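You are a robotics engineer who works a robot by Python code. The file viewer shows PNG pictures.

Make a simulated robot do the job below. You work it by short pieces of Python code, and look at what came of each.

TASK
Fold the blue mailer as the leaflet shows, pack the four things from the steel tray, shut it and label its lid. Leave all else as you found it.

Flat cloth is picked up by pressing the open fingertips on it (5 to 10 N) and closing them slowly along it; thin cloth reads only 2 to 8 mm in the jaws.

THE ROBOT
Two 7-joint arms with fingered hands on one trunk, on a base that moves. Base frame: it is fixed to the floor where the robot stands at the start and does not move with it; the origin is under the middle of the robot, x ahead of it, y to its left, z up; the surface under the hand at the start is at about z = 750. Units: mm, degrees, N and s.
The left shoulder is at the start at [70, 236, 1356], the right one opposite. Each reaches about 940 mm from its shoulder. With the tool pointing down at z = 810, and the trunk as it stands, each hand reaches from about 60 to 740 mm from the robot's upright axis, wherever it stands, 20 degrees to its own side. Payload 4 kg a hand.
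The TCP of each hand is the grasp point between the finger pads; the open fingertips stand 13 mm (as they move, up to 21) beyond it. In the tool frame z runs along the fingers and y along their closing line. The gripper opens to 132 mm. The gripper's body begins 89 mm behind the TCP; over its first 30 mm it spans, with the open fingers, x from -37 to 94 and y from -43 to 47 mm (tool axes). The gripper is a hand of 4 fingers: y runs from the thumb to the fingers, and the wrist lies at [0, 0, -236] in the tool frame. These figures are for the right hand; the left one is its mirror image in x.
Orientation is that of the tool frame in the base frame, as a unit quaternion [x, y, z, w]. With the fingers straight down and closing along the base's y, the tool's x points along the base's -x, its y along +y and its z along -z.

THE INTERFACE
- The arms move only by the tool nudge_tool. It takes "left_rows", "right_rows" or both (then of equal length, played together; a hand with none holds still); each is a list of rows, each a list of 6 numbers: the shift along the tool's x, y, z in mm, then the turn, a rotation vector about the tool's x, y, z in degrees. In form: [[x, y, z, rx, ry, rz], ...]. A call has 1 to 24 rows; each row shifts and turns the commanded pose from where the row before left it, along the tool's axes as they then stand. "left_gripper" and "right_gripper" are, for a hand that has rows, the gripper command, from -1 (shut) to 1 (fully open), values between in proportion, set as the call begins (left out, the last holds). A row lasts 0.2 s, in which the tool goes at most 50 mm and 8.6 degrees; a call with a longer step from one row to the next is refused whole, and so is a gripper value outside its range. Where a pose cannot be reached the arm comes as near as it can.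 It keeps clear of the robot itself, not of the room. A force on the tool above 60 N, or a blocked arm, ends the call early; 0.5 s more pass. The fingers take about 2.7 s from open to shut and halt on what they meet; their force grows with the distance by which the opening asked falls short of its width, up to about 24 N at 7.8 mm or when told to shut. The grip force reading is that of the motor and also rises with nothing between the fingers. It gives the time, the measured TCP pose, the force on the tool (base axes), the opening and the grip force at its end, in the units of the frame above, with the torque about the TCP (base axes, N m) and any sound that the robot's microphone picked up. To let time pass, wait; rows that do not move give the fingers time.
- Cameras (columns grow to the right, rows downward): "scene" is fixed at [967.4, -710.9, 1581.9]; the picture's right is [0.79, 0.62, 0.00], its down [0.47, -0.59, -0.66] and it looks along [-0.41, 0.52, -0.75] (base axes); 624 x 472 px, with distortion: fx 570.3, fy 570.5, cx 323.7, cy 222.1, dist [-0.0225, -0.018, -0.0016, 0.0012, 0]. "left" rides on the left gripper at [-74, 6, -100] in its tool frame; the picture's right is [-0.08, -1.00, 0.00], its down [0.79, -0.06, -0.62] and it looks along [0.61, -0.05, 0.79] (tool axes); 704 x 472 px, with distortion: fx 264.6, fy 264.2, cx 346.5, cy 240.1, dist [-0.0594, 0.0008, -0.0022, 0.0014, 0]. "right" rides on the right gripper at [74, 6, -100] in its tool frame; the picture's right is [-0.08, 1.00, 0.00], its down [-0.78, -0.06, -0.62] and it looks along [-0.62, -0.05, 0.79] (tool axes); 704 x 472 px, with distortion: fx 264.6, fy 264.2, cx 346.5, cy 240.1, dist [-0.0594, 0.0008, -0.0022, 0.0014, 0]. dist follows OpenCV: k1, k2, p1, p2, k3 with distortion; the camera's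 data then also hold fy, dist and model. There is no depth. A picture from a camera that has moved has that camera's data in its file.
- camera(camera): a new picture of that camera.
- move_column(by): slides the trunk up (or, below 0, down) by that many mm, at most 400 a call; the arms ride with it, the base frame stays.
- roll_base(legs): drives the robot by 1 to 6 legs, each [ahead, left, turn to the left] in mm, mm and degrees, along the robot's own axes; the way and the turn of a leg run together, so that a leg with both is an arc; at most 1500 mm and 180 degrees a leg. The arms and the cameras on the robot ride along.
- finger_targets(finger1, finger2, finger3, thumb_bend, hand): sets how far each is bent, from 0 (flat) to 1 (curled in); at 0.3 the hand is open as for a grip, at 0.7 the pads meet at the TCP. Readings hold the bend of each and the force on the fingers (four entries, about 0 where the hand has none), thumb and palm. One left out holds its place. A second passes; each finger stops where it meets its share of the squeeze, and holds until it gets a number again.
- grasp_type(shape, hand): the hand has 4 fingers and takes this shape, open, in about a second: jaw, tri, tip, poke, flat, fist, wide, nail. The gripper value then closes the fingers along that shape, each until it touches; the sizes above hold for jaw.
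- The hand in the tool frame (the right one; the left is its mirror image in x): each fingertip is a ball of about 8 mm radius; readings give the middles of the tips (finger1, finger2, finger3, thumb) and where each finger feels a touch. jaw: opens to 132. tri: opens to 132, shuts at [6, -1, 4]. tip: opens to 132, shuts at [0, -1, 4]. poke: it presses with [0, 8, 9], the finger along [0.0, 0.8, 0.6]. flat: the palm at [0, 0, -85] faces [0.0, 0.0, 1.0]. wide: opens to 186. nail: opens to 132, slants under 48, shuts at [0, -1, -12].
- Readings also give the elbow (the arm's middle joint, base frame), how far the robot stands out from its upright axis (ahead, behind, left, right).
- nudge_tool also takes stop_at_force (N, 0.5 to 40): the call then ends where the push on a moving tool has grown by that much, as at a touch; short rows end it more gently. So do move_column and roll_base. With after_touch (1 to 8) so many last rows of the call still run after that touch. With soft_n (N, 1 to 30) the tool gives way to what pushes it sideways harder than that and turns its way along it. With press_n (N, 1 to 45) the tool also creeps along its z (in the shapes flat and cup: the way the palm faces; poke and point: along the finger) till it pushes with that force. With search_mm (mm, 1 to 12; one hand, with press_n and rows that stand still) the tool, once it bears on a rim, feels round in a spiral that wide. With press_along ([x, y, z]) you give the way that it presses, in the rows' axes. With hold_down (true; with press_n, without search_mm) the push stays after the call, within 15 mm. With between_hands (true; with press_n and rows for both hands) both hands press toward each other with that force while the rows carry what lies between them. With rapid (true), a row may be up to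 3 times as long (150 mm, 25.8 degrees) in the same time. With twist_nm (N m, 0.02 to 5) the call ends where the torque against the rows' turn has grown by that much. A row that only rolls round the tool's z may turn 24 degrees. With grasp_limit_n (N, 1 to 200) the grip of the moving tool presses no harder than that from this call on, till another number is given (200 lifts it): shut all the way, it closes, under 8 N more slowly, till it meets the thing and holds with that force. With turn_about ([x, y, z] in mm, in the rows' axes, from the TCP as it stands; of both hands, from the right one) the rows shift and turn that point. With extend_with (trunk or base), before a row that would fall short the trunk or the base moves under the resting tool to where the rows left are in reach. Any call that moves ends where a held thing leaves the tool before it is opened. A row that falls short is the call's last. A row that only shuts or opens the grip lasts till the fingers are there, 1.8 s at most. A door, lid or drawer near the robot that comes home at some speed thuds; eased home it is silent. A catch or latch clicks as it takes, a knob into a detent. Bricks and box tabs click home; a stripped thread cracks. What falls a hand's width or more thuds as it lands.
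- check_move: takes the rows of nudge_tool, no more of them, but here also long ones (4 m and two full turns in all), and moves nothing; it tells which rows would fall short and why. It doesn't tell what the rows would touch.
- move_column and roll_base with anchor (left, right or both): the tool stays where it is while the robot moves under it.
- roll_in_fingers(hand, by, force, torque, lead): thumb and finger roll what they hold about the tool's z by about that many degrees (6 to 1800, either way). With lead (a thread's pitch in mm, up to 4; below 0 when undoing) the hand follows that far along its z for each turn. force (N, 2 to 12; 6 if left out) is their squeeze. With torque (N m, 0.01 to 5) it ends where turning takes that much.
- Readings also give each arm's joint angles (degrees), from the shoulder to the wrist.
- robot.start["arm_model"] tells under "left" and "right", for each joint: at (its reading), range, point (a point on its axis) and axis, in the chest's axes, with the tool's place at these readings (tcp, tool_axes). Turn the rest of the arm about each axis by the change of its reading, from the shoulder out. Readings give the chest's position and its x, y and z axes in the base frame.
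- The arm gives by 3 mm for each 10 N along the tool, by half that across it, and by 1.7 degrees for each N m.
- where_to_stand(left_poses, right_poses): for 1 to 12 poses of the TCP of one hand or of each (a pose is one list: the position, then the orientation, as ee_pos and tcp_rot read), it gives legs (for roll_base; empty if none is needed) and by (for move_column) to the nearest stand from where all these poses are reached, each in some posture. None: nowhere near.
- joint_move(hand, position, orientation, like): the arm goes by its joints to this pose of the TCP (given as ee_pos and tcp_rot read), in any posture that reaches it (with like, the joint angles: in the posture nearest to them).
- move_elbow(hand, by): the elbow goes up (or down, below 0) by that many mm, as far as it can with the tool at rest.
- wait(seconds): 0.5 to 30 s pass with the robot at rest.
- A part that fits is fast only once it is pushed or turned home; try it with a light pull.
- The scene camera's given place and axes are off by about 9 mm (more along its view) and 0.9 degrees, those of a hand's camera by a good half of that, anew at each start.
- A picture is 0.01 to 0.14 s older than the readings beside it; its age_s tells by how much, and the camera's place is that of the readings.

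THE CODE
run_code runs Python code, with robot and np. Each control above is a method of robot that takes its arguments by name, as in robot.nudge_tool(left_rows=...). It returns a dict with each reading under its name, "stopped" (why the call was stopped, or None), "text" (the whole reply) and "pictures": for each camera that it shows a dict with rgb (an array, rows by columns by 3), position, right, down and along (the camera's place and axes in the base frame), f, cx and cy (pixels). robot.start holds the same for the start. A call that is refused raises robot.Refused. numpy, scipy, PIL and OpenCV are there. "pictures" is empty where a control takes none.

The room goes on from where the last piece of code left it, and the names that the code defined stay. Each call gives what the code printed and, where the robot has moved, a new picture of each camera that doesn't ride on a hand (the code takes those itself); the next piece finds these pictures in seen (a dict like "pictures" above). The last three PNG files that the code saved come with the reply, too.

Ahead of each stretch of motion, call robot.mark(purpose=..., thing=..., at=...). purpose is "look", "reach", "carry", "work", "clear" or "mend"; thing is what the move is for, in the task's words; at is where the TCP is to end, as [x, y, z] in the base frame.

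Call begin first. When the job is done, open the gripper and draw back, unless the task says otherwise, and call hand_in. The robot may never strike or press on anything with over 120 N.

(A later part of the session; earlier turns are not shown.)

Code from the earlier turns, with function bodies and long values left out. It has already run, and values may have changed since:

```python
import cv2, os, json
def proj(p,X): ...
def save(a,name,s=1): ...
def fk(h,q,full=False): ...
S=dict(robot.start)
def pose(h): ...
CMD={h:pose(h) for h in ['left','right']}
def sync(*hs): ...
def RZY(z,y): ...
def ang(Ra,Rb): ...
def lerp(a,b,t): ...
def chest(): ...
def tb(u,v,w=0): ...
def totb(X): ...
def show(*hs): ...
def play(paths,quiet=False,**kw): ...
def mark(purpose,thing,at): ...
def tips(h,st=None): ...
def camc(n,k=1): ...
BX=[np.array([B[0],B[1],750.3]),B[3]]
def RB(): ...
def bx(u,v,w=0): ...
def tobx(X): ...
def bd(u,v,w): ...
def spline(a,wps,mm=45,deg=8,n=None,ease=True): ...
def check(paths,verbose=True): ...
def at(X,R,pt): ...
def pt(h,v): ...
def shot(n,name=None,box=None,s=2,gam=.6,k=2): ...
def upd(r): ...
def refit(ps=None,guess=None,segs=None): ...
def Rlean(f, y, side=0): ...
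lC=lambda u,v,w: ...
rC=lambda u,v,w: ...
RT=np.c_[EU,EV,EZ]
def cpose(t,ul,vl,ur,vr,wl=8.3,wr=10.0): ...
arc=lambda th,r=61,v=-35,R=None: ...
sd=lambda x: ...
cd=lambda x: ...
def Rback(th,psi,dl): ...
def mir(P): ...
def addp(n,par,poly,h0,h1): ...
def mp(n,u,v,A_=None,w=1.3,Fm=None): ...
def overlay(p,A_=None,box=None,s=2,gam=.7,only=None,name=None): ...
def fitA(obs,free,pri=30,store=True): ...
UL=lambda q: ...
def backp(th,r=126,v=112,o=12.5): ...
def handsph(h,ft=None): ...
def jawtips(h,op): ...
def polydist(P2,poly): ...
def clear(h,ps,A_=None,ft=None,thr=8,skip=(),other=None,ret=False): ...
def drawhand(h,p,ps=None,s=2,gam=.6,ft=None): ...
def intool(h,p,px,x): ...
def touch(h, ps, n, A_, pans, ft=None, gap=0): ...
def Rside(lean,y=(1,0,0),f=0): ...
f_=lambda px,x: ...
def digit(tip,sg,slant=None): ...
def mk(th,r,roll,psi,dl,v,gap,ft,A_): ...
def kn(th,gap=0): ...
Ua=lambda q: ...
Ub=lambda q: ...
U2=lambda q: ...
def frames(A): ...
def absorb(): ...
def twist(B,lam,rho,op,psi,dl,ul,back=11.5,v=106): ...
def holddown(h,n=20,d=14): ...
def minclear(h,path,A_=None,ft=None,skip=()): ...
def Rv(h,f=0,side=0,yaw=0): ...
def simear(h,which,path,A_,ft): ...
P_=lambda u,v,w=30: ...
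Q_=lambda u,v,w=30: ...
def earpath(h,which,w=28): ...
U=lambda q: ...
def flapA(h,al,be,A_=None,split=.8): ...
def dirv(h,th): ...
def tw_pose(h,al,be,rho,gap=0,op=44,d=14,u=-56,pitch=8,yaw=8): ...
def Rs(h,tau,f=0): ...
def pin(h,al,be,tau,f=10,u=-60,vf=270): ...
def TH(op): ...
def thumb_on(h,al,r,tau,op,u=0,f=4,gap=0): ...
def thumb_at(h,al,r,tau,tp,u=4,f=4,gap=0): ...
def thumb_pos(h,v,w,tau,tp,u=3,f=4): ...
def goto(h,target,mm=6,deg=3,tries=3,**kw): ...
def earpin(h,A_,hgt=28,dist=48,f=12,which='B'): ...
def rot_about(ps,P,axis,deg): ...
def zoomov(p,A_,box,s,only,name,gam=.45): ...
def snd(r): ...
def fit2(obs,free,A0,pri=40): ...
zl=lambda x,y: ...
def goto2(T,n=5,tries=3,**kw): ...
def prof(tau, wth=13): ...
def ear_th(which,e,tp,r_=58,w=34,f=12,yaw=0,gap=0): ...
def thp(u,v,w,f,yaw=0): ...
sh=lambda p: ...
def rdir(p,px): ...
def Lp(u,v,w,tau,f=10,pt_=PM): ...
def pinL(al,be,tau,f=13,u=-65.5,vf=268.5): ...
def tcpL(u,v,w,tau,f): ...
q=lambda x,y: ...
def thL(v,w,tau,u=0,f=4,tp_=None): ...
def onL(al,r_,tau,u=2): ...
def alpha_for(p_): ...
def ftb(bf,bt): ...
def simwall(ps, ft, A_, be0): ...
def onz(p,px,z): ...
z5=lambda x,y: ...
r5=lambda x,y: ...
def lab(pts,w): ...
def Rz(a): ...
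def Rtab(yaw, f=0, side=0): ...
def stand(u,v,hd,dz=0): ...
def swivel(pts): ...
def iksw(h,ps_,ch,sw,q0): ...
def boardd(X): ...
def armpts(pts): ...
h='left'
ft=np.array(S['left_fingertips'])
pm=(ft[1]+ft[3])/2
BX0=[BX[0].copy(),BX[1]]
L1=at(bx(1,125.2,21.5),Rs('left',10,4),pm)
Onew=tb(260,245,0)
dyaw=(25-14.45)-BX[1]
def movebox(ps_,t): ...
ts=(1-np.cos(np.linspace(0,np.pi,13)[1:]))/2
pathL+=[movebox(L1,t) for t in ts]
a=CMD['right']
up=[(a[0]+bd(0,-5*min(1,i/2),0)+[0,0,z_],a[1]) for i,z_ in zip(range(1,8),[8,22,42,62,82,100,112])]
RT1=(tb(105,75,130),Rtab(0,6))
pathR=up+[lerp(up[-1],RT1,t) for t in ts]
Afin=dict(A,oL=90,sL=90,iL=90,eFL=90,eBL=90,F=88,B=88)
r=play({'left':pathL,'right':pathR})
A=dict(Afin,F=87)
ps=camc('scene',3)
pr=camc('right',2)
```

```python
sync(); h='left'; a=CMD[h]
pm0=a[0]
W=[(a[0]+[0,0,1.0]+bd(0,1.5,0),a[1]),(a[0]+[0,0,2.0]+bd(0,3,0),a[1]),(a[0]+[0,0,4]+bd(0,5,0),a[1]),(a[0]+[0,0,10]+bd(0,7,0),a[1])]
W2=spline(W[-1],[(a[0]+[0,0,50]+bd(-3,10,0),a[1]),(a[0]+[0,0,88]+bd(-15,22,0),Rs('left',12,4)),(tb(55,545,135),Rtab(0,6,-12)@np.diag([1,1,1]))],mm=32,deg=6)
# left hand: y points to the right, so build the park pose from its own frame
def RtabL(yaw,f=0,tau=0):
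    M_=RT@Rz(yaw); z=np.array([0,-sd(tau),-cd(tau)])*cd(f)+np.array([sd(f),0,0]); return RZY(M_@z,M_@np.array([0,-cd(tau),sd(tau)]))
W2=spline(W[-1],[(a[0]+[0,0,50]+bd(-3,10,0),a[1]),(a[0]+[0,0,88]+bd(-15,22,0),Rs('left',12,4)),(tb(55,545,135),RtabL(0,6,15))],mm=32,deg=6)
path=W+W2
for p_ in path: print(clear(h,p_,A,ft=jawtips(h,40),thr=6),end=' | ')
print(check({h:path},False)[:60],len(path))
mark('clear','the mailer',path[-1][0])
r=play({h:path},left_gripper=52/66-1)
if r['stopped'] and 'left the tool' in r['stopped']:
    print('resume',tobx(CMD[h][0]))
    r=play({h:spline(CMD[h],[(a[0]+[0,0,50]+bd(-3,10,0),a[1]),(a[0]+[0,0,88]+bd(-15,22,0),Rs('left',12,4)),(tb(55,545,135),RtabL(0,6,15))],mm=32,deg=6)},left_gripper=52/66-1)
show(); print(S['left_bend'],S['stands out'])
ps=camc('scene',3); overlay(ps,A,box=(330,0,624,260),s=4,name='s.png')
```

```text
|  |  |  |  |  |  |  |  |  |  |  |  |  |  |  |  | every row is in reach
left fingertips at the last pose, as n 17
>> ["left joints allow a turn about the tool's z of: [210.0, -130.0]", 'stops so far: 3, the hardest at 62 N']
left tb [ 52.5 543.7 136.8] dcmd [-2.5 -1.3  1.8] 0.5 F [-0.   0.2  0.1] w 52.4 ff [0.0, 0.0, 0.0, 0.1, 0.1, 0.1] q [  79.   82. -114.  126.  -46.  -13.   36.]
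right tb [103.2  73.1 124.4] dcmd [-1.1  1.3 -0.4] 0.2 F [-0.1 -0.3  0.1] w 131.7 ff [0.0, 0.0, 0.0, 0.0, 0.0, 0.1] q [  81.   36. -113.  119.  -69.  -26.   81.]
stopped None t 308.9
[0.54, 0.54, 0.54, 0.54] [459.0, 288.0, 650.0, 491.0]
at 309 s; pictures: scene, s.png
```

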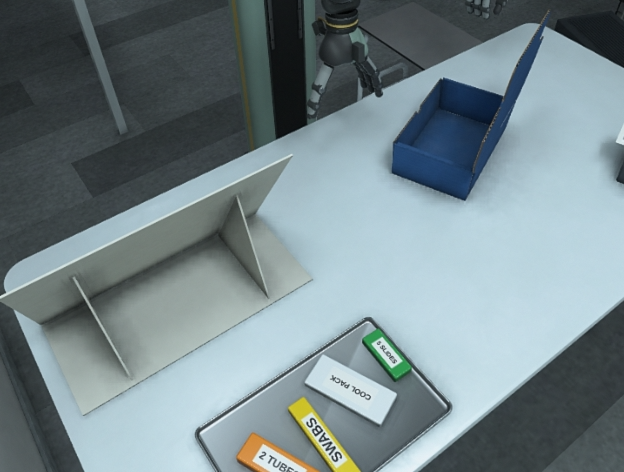

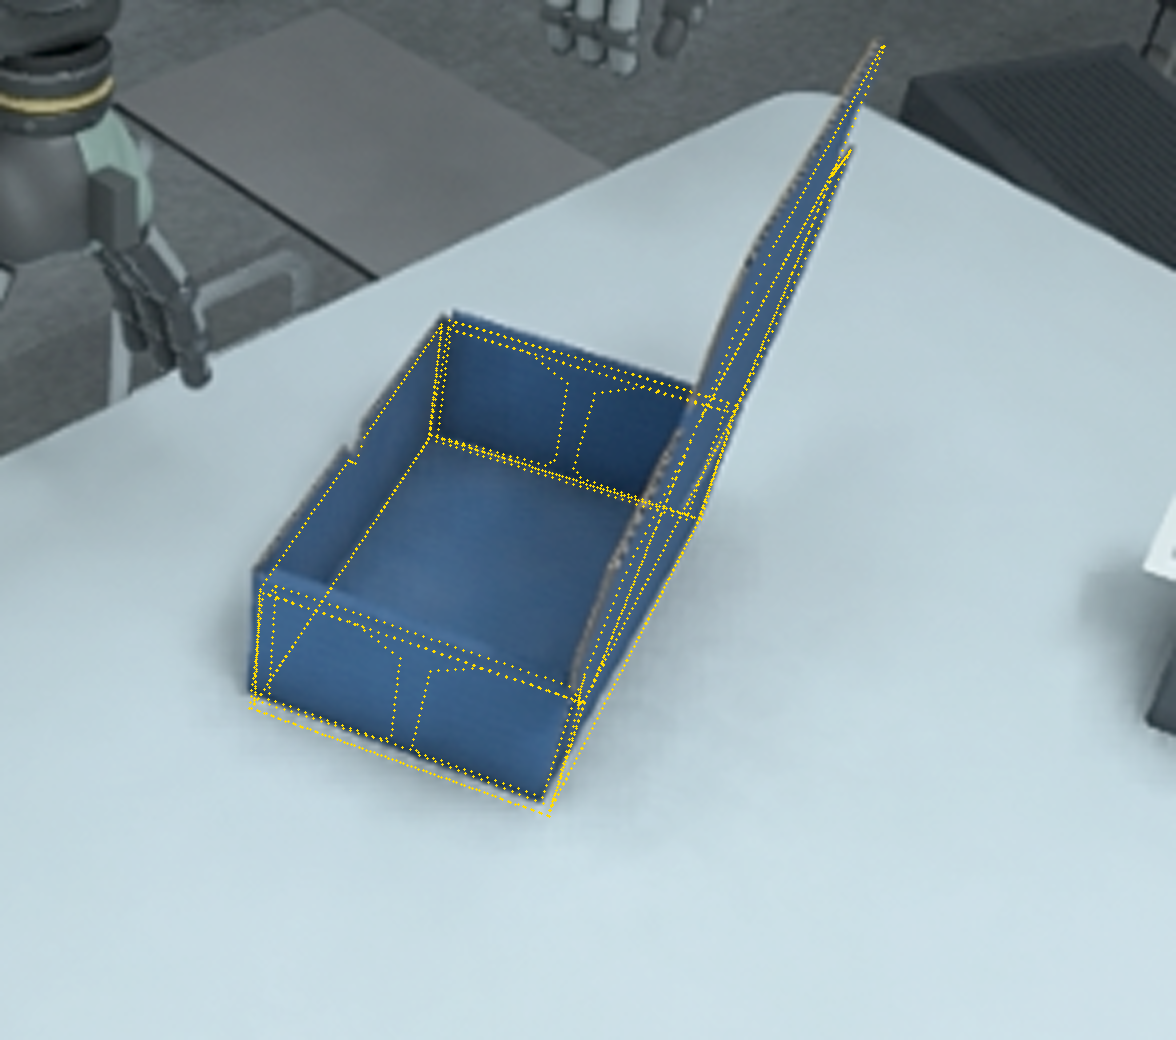

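```python
x,y,hd=S['robot x, y, heading']; print(totb([x,y,750]),hd)
Rm=Rz(25); dest=tb(-65,-10,0)+RT@Rm@np.r_[totb(pose('right')[0])[:2]-totb([x,y,750])[:2],125]
mark('reach','the things on the steel tray',dest)
r=upd(robot.roll_base(legs=[[50,-120,0],[150,-162,25]])); sync()
print(r['text'].split('\n')[-8:]); show()
x,y,hd=S['robot x, y, heading']; print(totb([x,y,750]),hd+14.45)
pr=shot('right','r.png'); ps=shot('scene','s.png')
```

```text
[-295.3  234.7    0. ] -14.5
['right_joint angles: [80.7, 35.7, -113.1, 118.9, -68.9, -26.2, 81.1]', 'right_elbow: [639.1, -337.9, 1293.7]', 'trunk travel left (down, up): [-833.0, 107.0]', 'robot x, y, heading: [212.3, 7.3, 10.5]', 'stands out: [460.0, 288.0, 649.0, 491.0]', 'chest position: [215.2, 7.0, 1353.1]', 'chest axes: [[0.983, 0.1838, -0.0036], [-0.1838, 0.983, -0.0002], [0.0035, 0.0008, 1.0]]', 'stops so far: 3, the hardest at 62 N']
left tb [117.1 418.6 138.9] dcmd [0. 0. 0.] 0.0 F [ 0.   0.6 -0.1] w 52.2 ff [0.0, 0.0, 0.0, 0.1, 0.0, 0.0] q [  79.   82. -114.  126.  -46.  -13.   36.]
right tb [363.   13.1 124.5] dcmd [0. 0. 0.] 0.0 F [-0.   0.2  0.8] w 131.7 ff [0.0, 0.1, 0.0, 0.1, 0.0, 0.0] q [  81.   36. -113.  119.  -69.  -26.   81.]
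stopped None t 311.9
[-64.2  -7.    0. ] 24.95
at 312 s; pictures: scene, r.png, s.png
```

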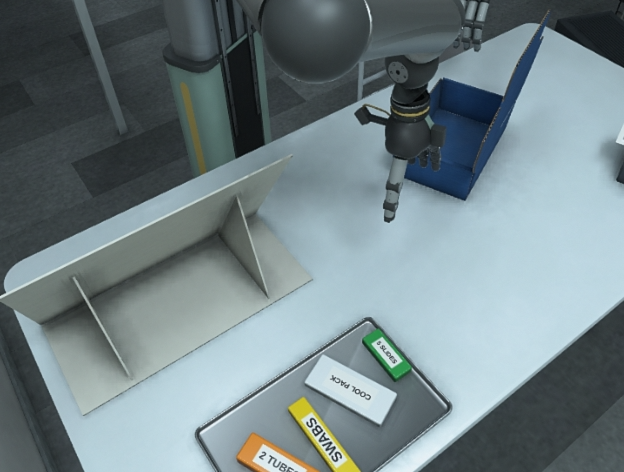

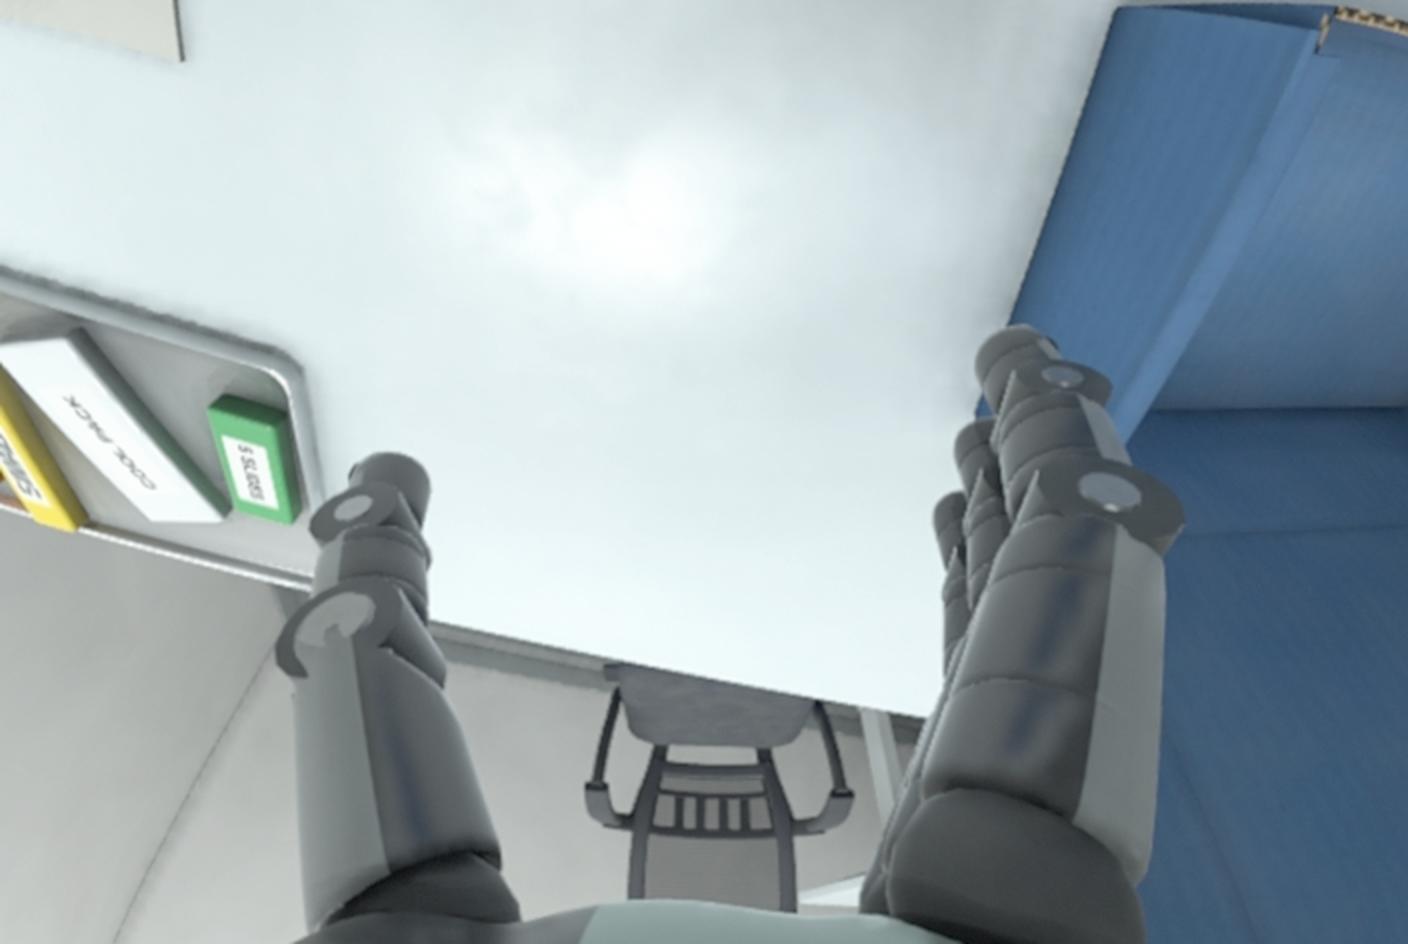

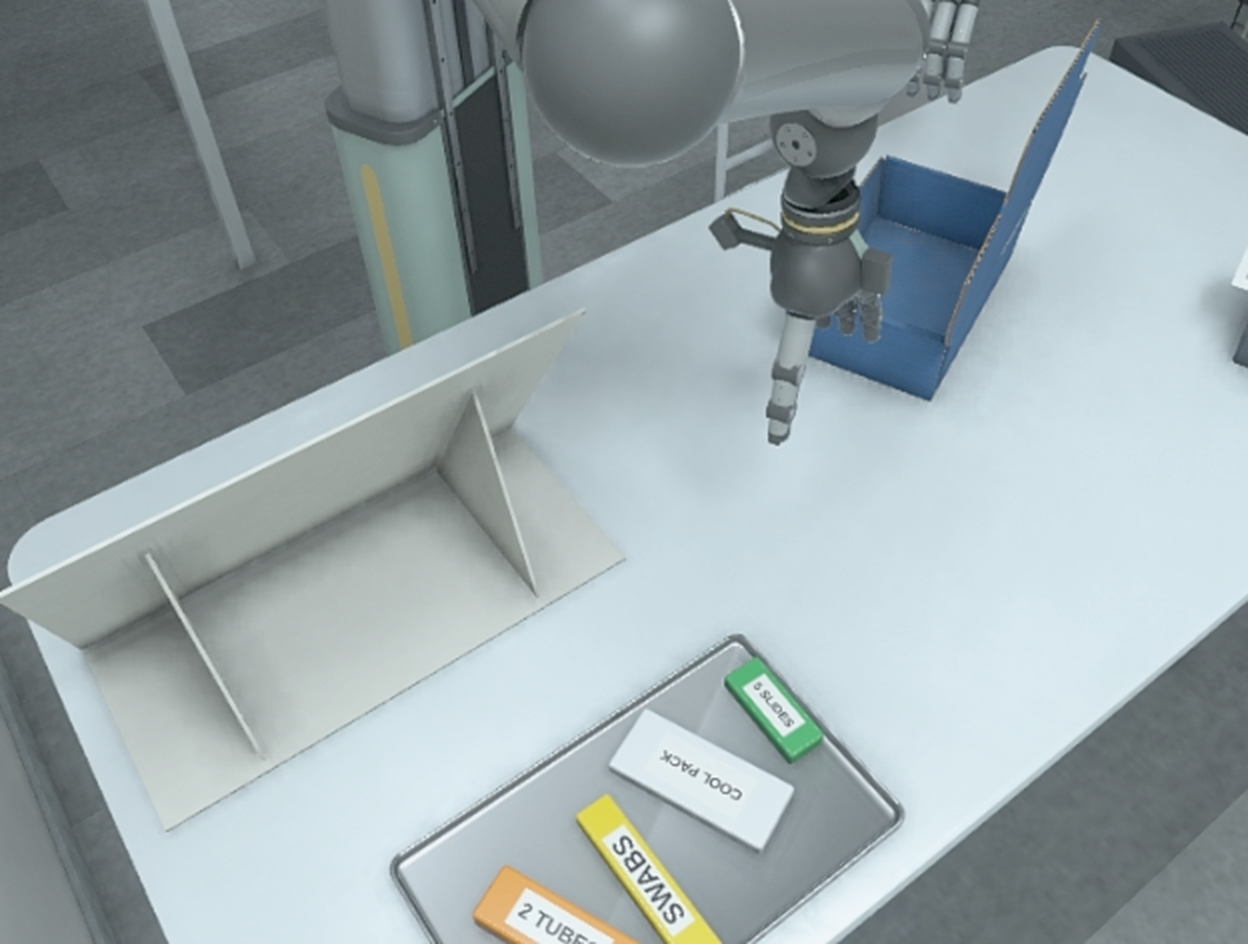

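```python
h='right'
def handboard(h,p_,op=70):
    sp,nm=handsph(h,jawtips(h,op)); return (boardd(p_[0]+sp[:,:3]@p_[1].T)-sp[:,3]).min()
def armcheck(h,path,sw=None,step=2):
    q_=np.array(S[h+'_joint angles']); sw=sw if sw is not None else swivel(fk(h,q_,True)[2]); out=[]
    for p_ in path[::-step][::-1]:
        q_,e,pts,s_=iksw(h,p_,chest(),sw,q_); out.append((round(e,1),round(boardd(armpts(pts)).min()-60),round(handboard(h,p_))))
    return out
def ease(path0,n):
    # resample a dense path to n rows with a smooth start and end
    d=np.r_[0,np.cumsum([max(np.linalg.norm(path0[i+1][0]-path0[i][0]),ang(path0[i][1],path0[i+1][1])*5,1e-6) for i in range(len(path0)-1)])]
    t=np.linspace(0,1,n+1)[1:]; s_=(.45*t+.55*(1-np.cos(np.pi*t))/2)*d[-1]; out=[]
    for x in s_:
        i=min(np.searchsorted(d,x,side='right')-1,len(d)-2); out.append(lerp(path0[i],path0[i+1],(x-d[i])/(d[i+1]-d[i])))
    return out
def flow(h,wps,mm=45,a=None):
    a=a or CMD[h]; dense=[a]+spline(a,wps,mm=5,deg=1.5); n=2
    while True:
        p_=ease(dense,n); c=[a]+p_
        if all(np.linalg.norm(c[i+1][0]-c[i][0])<=mm and ang(c[i][1],c[i+1][1])<=8.3 for i in range(n)): return p_
        n+=1
path=flow(h,[(tb(480,-120,110),Rtab(24,4)),(tb(552,-260,68),Rtab(22.8,3))])
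print(len(path),check({h:path},False)[:50],armcheck(h,path))
mark('reach','white cool pack',tb(552,-260,16))
r=play({h:path},right_gripper=70/66-1); show('right'); print(swivel(fk(h,S[h+'_joint angles'],True)[2]),totb(S['right_elbow']),S['right_bend'])
TH4={'white':(np.array([554,-260.5]),22.8,129,55,16),'green':(np.array([543,-180.]),-2.7,85,32,17.5),'yellow':(np.array([593.4,-339.2]),0,138,28,17),'orange':(np.array([590,-410.7]),22.6,117,41,24)}
def corners(n,w=None):
    c,yaw,L_,W_,w0=TH4[n]; M_=Rz(yaw)[:2,:2]
    return np.array([tb(*(c+M_@[sx*L_/2,sy*W_/2]),w0 if w is None else w) for sx,sy in ((-1,-1),(-1,1),(1,1),(1,-1))])
def drawthings(p,name,box=None,s=2,names=None,gam=.8):
    box=box or (0,0,p['rgb'].shape[1],p['rgb'].shape[0]); x0,y0,x1,y1=box
    im=cv2.resize(((p['rgb'][y0:y1,x0:x1]/255.)**gam*255).astype(np.uint8),None,fx=s,fy=s,interpolation=cv2.INTER_CUBIC)
    for n in names or TH4:
        C=corners(n); X=np.concatenate([np.linspace(C[i],C[(i+1)%4],25) for i in range(4)])
        for u_ in (proj(p,X)-[x0,y0]+.5)*s-.5:
            if abs(u_).max()<5000: cv2.circle(im,(int(round(u_[0])),int(round(u_[1]))),1,(255,0,0),-1)
    save(im,name)
pr=camc('right',3); drawthings(pr,'r.png')
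```

```text
10 every row is in reach
right fingertips at the last [(np.float64(0.0), 130, 117), (np.float64(0.0), 120, 88), (np.float64(0.0), 133, 105), (np.float64(0.0), 141, 146), (np.float64(0.0), 137, 169)]
>> ["right joints allow a turn about the tool's z of: [150.0, -200.0]", 'stops so far: 3, the hardest at 62 N']
right tb [ 554.3 -262.6   67. ] dcmd [ 2.3 -2.6 -1. ] 0.4 F [-0.6  0.6 -0.3] w 70.0 ff [0.0, 0.0, 0.1, 0.1, 0.0, 0.0] q [  79.   67. -119.   87.  -48.   -3.   22.]
stopped None t 314.5
128.0788605877932 [ 367.4 -408.1  563.7] [0.49, 0.49, 0.49, 0.49]
at 315 s; pictures: scene, r.png
```

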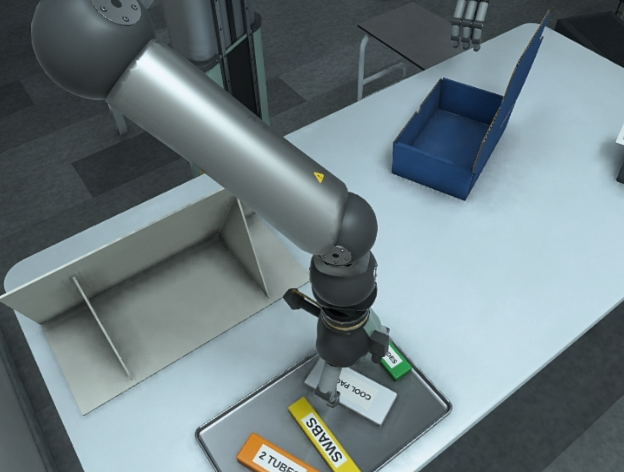

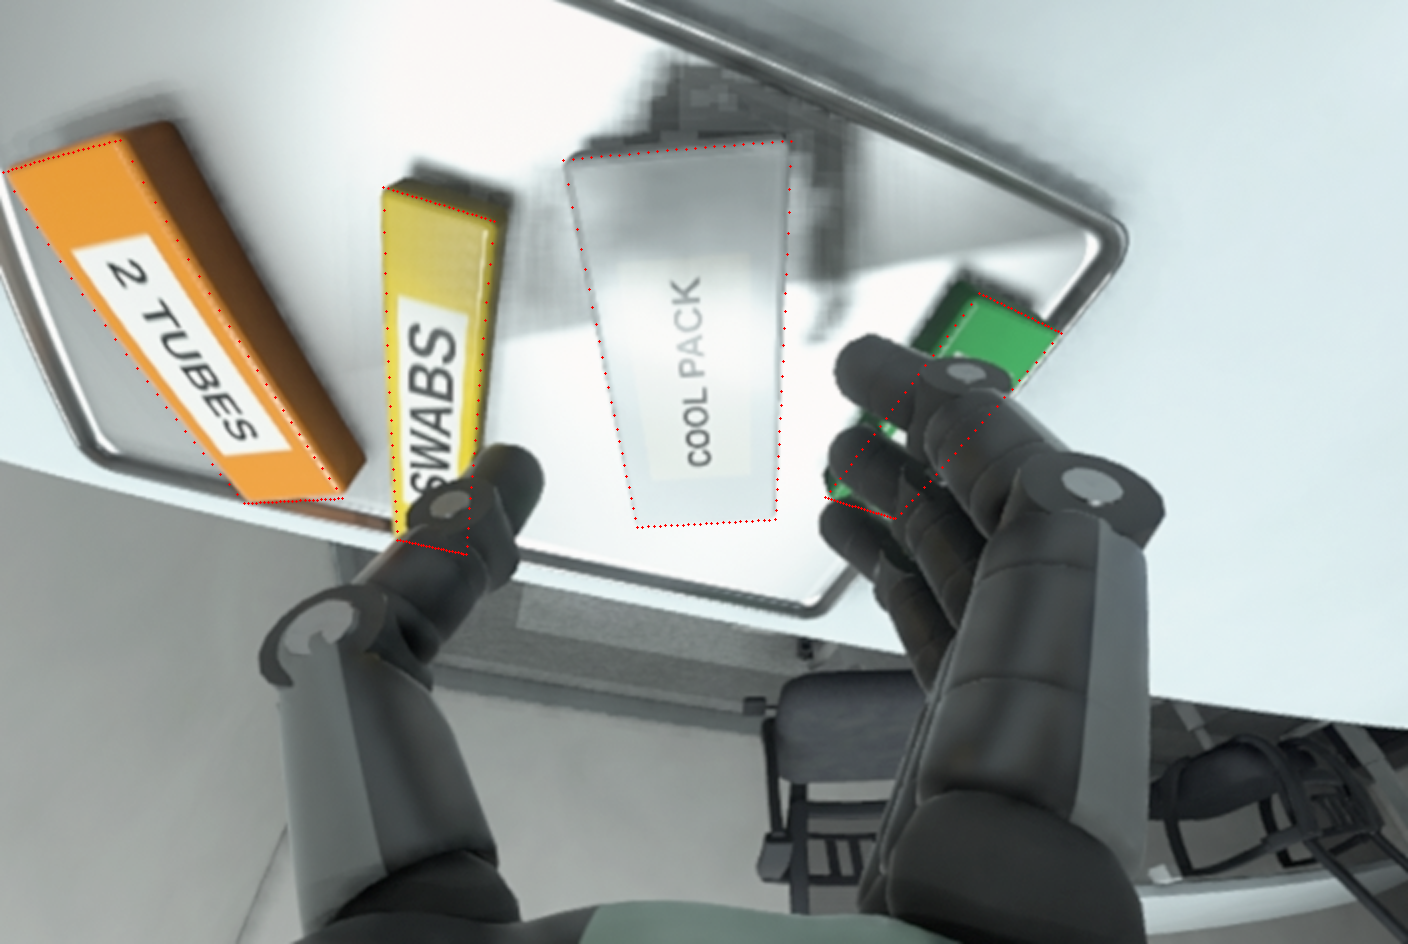

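```python
sync(h)
G=(tb(552,-261.5,17),Rtab(22.8,3))
path=flow(h,[G],mm=14)
r=play({h:path}); show(h)
e=G[0]-pose(h)[0]; print(RT.T@e)
if S[h+'_contact_force'][2]<4:
    tgt=(CMD[h][0]+np.clip(e,-3,3)*[1,1,1],CMD[h][1])
    r=play({h:[tgt]},right_gripper=-1,grasp_limit_n=16)
    if S[h+'_finger forces'][4]<5: r=play({h:[CMD[h]]},right_gripper=-1)
show(h); print(totb(tips(h)),S.get('right_touch'))
pr=shot('right','r.png')
```

```text
>> ["right joints allow a turn about the tool's z of: [160.0, -200.0]", 'stops so far: 3, the hardest at 62 N']
right tb [ 551.  -258.2   19.6] dcmd [-1.   3.3  2.6] 0.2 F [-0.8 -0.4  2.1] w 69.9 ff [2.9, 0.0, 0.0, 0.1, 0.0, 0.1] q [  72.   62. -119.   80.  -42.   -2.   22.]
stopped None t 315.9
[ 1.  -3.3 -2.6]
>> ["right joints allow a turn about the tool's z of: [160.0, -200.0]", 'stops so far: 3, the hardest at 62 N']
>> ["right joints allow a turn about the tool's z of: [160.0, -200.0]", 'stops so far: 3, the hardest at 62 N']
right tb [ 550.4 -260.3   18. ] dcmd [-2.6  4.   3.6] 0.5 F [-1.7  1.1  8.1] w 55.5 ff [8.9, 1.0, 1.0, 0.1, 1.9, 0.0] q [  72.   62. -119.   80.  -42.   -1.   22.]
stopped None t 317.0
[[ 513.1 -229.    12.5]
 [ 538.5 -230.8   14.2]
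 [ 558.9 -220.6   13.4]
 [ 564.7 -295.5   13.3]] [[27.9, 43.9, 14.0], [0.0, 25.3, 4.7], [-22.5, 26.1, 6.1], [-0.1, -29.4, 4.0]]
at 317 s; pictures: scene, r.png
```

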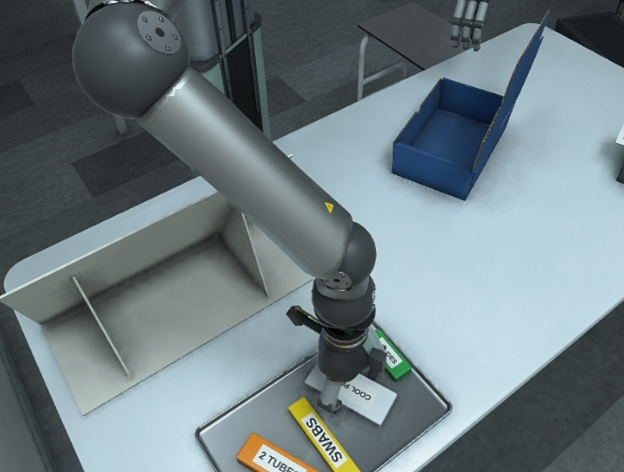

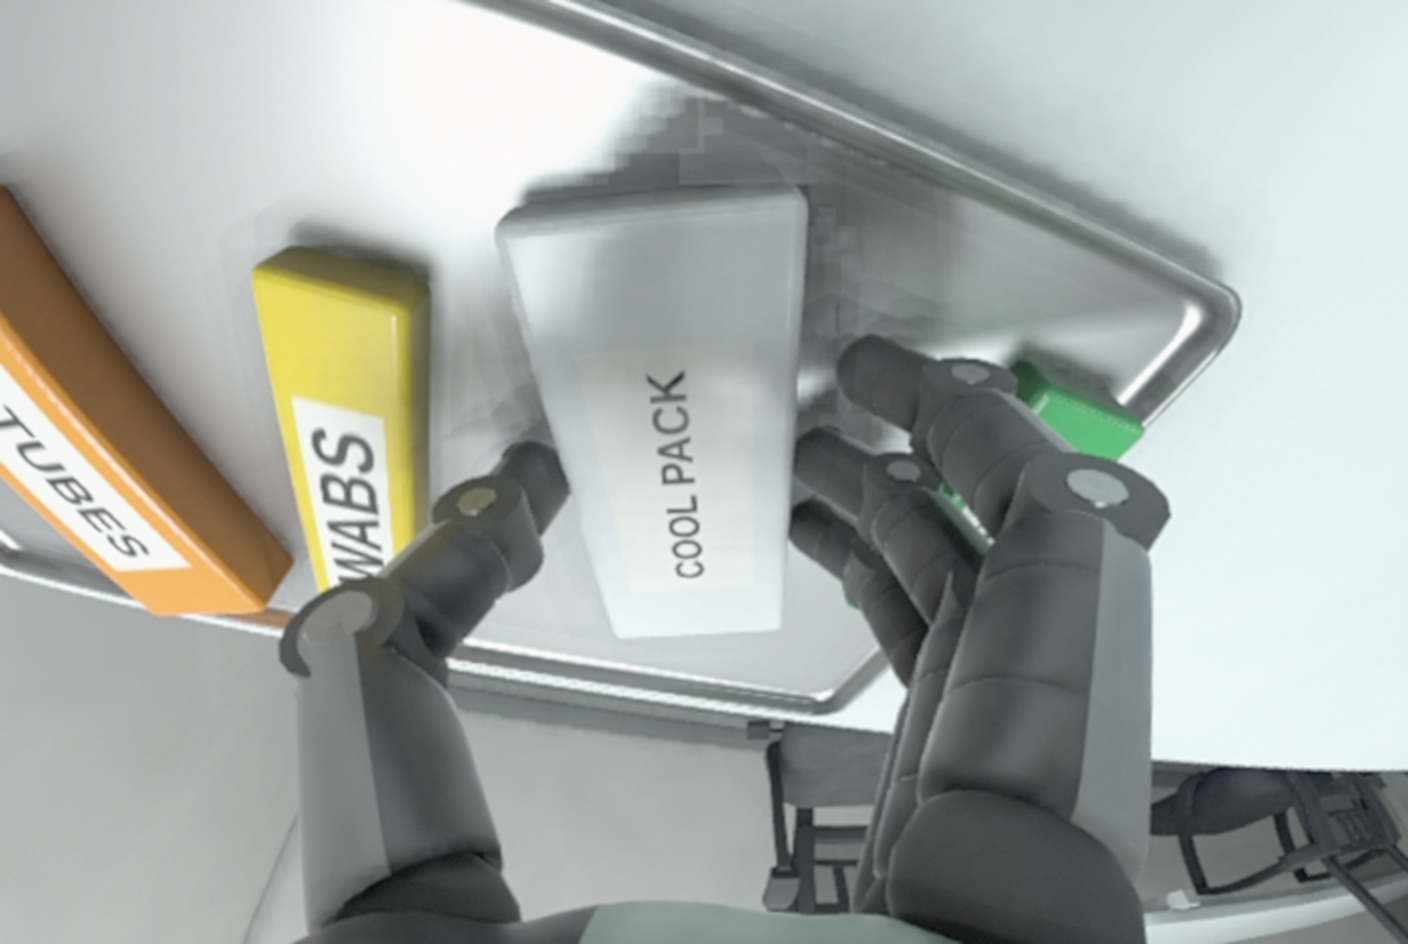

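```python
a=CMD[h]
r=play({h:[(a[0]+[0,0,2.5],a[1]),(a[0]+[0,0,4.5],a[1]),(a[0]+[0,0,4.5],a[1]),(a[0]+[0,0,4.5],a[1])]},right_gripper=-1,grasp_limit_n=20)
show(h); print(totb(tips(h)),S.get('right_touch'),S['right_grasp_force'])
pr=shot('right','r.png')
ps=camc('scene',3); 
q4=lambda x,y:(330+(x+.5)/4-.5,(y+.5)/4-.5)
overlay(ps,A,box=(370,50,530,210),s=7,name='s.png')
```

```text
>> ["right joints allow a turn about the tool's z of: [160.0, -200.0]", 'stops so far: 3, the hardest at 62 N']
right tb [ 552.5 -262.2   19.1] dcmd [-0.4  2.2  0.2] 0.3 F [0.4 0.7 0.1] w 51.2 ff [3.3, 8.5, 7.9, 0.1, 18.5, 0.0] q [  72.   63. -119.   80.  -42.   -2.   22.]
stopped None t 317.9
[[ 517.9 -238.5   13.8]
 [ 540.7 -232.6   15. ]
 [ 561.2 -222.4   14.1]
 [ 565.9 -294.2   16.6]] [[25.0, 30.1, 6.9], [-0.1, 28.5, 4.8], [-23.5, 26.4, 5.0], [0.1, -28.0, 2.8]] 20.0
at 318 s; pictures: scene, r.png, s.png
```

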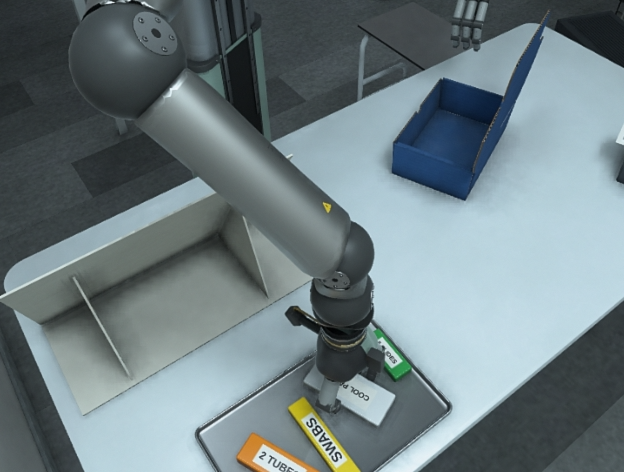

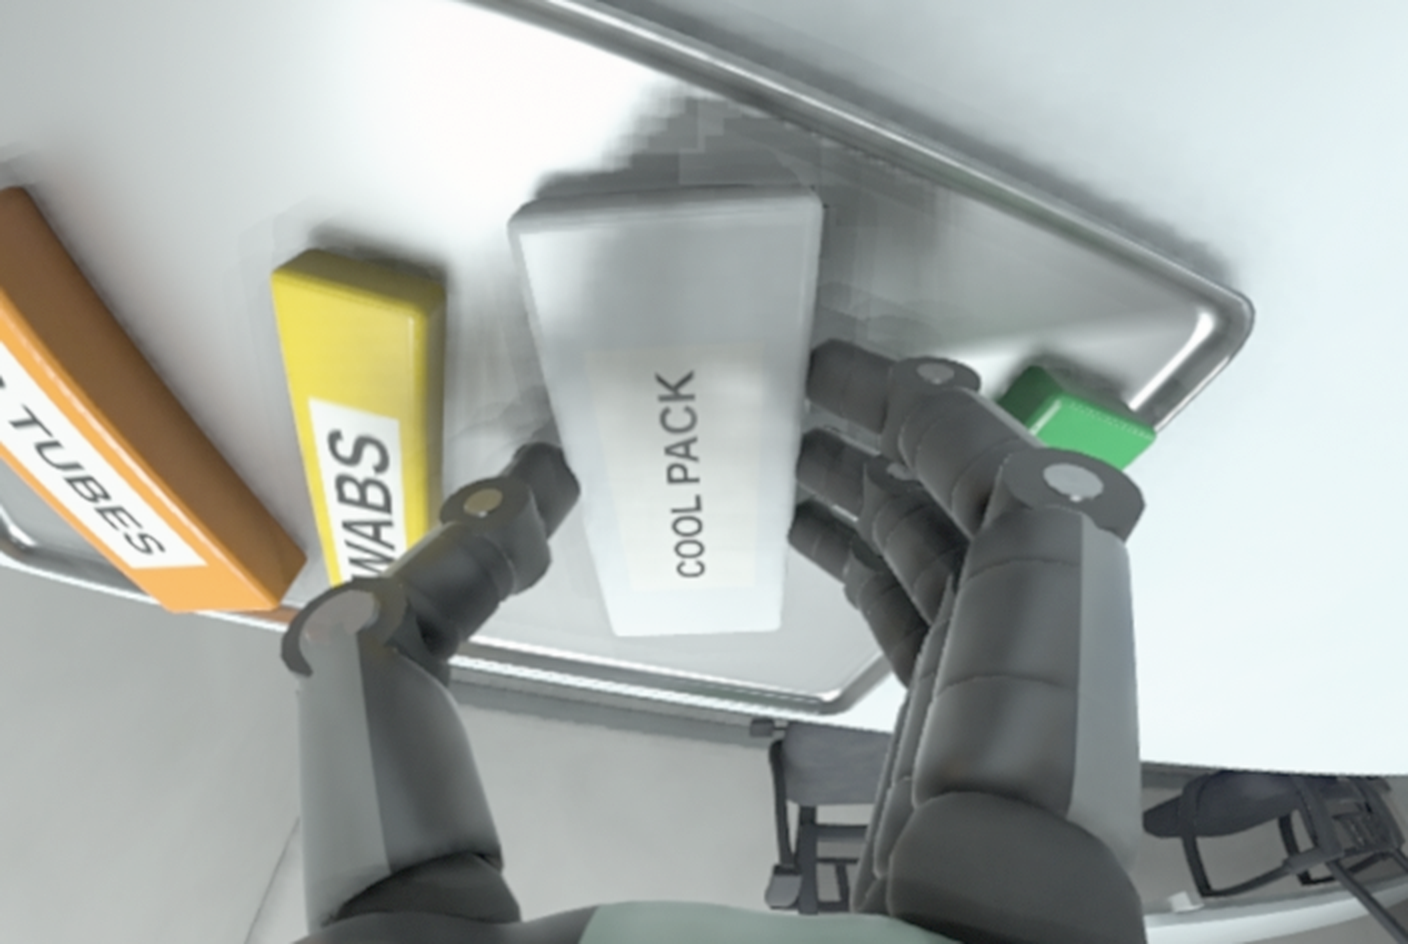

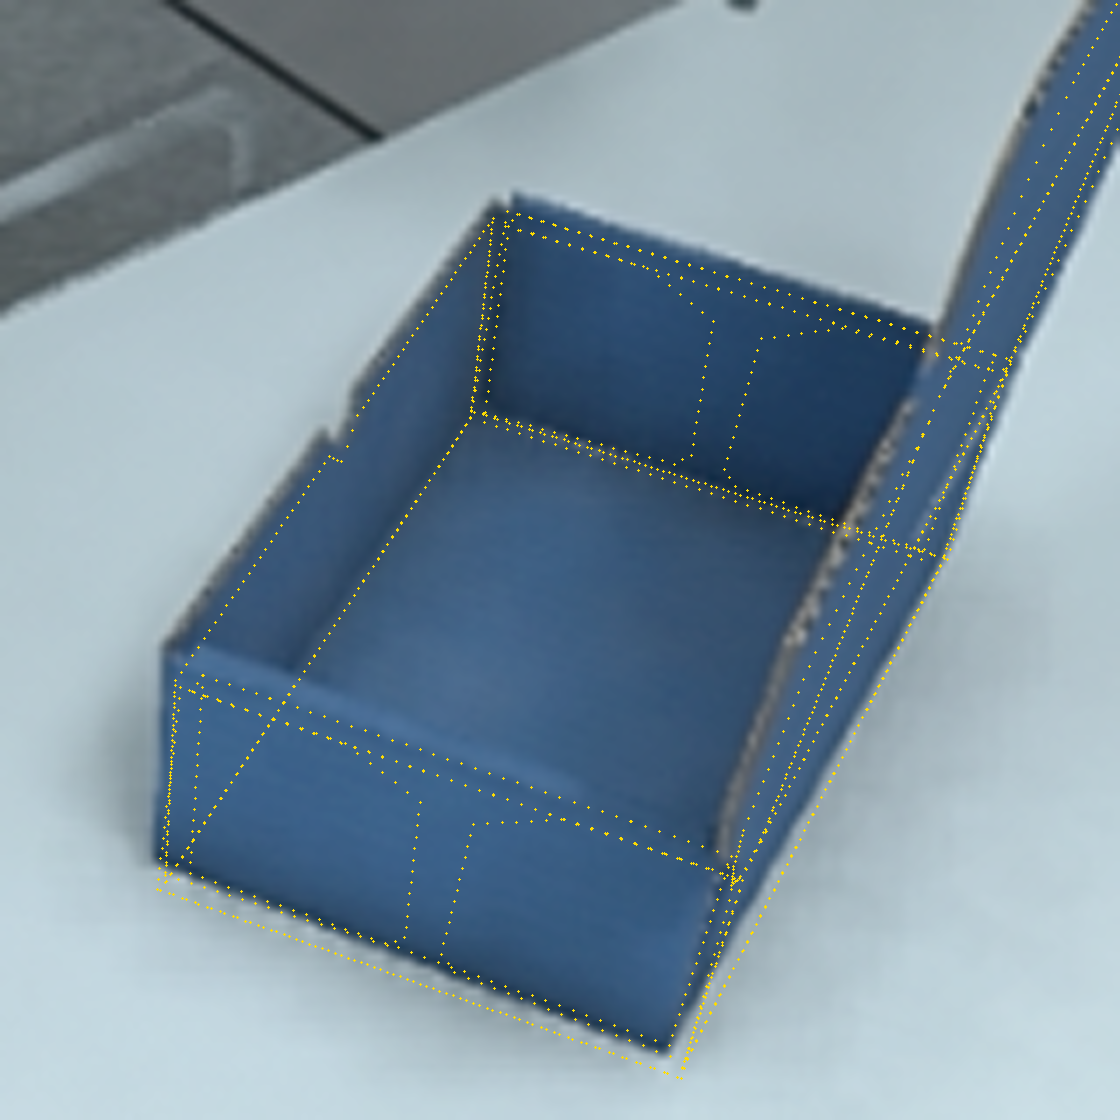

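```python
q7=lambda x,y:(370+(x+.5)/7-.5,50+(y+.5)/7-.5)
obs=[(ps,'oR',-80,-127.5,0,q7(160,862)),(ps,'oR',80,-127.5,0,q7(668,1055)),(ps,'oL',-80,205.5,0,q7(514,193)),(ps,'F',-155.6,-123.2,0,q7(163,648)),(ps,'F',-155.6,123.2,0,q7(493,201)),(ps,'F',-155.6,-11,0,q7(322,430)),(ps,'F',-155.6,11,0,q7(352,385))]
A=fit2(obs,['du','dv','dyaw','F'],A); absorb()
overlay(ps,A,box=(370,0,570,210),s=5,name='s.png')
def Rbox(f=3,yaw=0,side=0): return Rtab(BX[1]+14.45+yaw,f,side)
for nm,(u,v,w,op) in {'white':(5,30,19,66),'white2':(5,36,19,66),'yellow':(7,33,34,40),'orange':(6,-42,20,52),'orange2':(6,-36,20,52),'green':(6,-40,41,44)}.items():
    print(nm,clear(h,(bx(u,v,w),Rbox()),A,ft=jawtips(h,op),thr=20,skip=('base',),other=('left',pose('left'))))
```

```text
{'du': np.float64(-3.0), 'dv': np.float64(9.1), 'dyaw': np.float64(-1.0), 'F': np.float64(85.5)}
[[-0.9, -0.1], [0.5, -0.1], [0.5, -0.6], [-0.0, 0.2], [-0.2, -0.5], [0.1, 0.0], [-0.0, 0.7]]
box [253.5 252.    0. ] 9.597228687573116
white table:thtip+5
white2 table:thtip+5 sL:f3M+18 iL:f3M+17
yellow 
orange table:thtip+6 eFR:thM+14 eBR:thM+11 oR:thM+14 sR:thM+10 iR:thM+6
orange2 table:thtip+6 eFR:thM+19 eBR:thM+17 oR:thM+20 sR:thM+15 iR:thM+12
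green oR:thM+18 sR:thM+11 iR:thM+11
at 318 s; pictures: s.png
```

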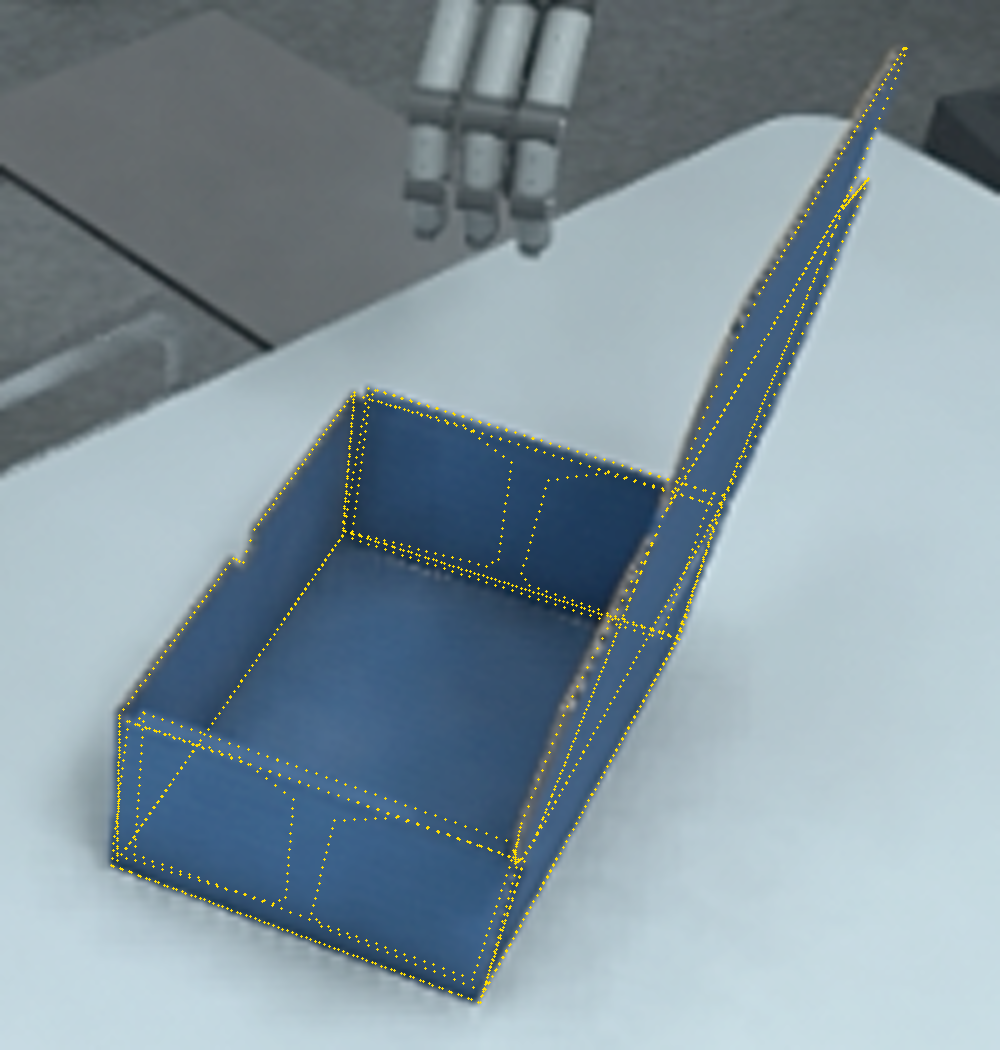

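```python
sync(h); a=CMD[h]
mark('carry','white cool pack',bx(4,42,19))
r=play({h:[(a[0]+[0,0,z_],a[1]) for z_ in (3,9,18)]},quiet=True); show(h); print(S.get('right_touch'))
ok=S[h+'_finger forces'][4]>10 and S[h+'_grip_width']>48
def carrypath(h,end,w=118,first=None):
    a=CMD[h]; t=totb(a[0])
    wps=[(tb(t[0]-8,t[1]+22,max(t[2]+25,70)),a[1]),(tb(455,-105,108),lerp(a,end,.6)[1]),(tb(355,30,w),end[1]),(bx(-6,-100,w),end[1]),end]
    return flow(h,wps,mm=46)
if ok:
    end=(bx(0,38,108),Rbox())
    path=carrypath(h,end)
    print(len(path),check({h:path},False)[:40],min(handboard(h,p_) for p_ in path),minclear(h,path[2:],A,ft=jawtips(h,55)))
    r=play({h:path}); show(h); print(S.get('right_touch'))
pr=camc('right',2); overlay(pr,A,name='r.png',only=['base','F','B','iL','iR'])
```

```text
right tb [ 552.6 -262.5   39.5] dcmd [ 0.1 -0.3  2.4] 0.1 F [ 0.4 -0.3 -1.1] w 51.0 ff [2.0, 8.7, 8.0, 0.1, 18.6, 0.1] q [  74.   65. -118.   83.  -44.   -3.   22.]
stopped None t 319.0
[[23.3, 28.1, 6.0], [0.5, 28.7, 4.7], [-22.7, 26.9, 5.5], [0.0, -28.4, 3.0]]
19 every row is in reach
right fingertips a 78.89258815978813 24.439595354033997
>> ["right joints allow a turn about the tool's z of: [80.0, -280.0]", 'stops so far: 3, the hardest at 62 N']
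right tb [232.4 286.5 110.1] dcmd [-5.6 -0.2  2.1] 0.1 F [-0.5  0.5 -1.4] w 50.9 ff [2.0, 8.7, 8.0, 0.0, 18.6, 0.1] q [  77.  -14. -110.   78.  -71.  -12.   94.]
stopped None t 323.8
[[23.3, 29.1, 4.9], [0.2, 27.8, 4.7], [-22.5, 27.9, 6.3], [-0.3, -27.9, 2.6]]
at 324 s; pictures: scene, r.png
```

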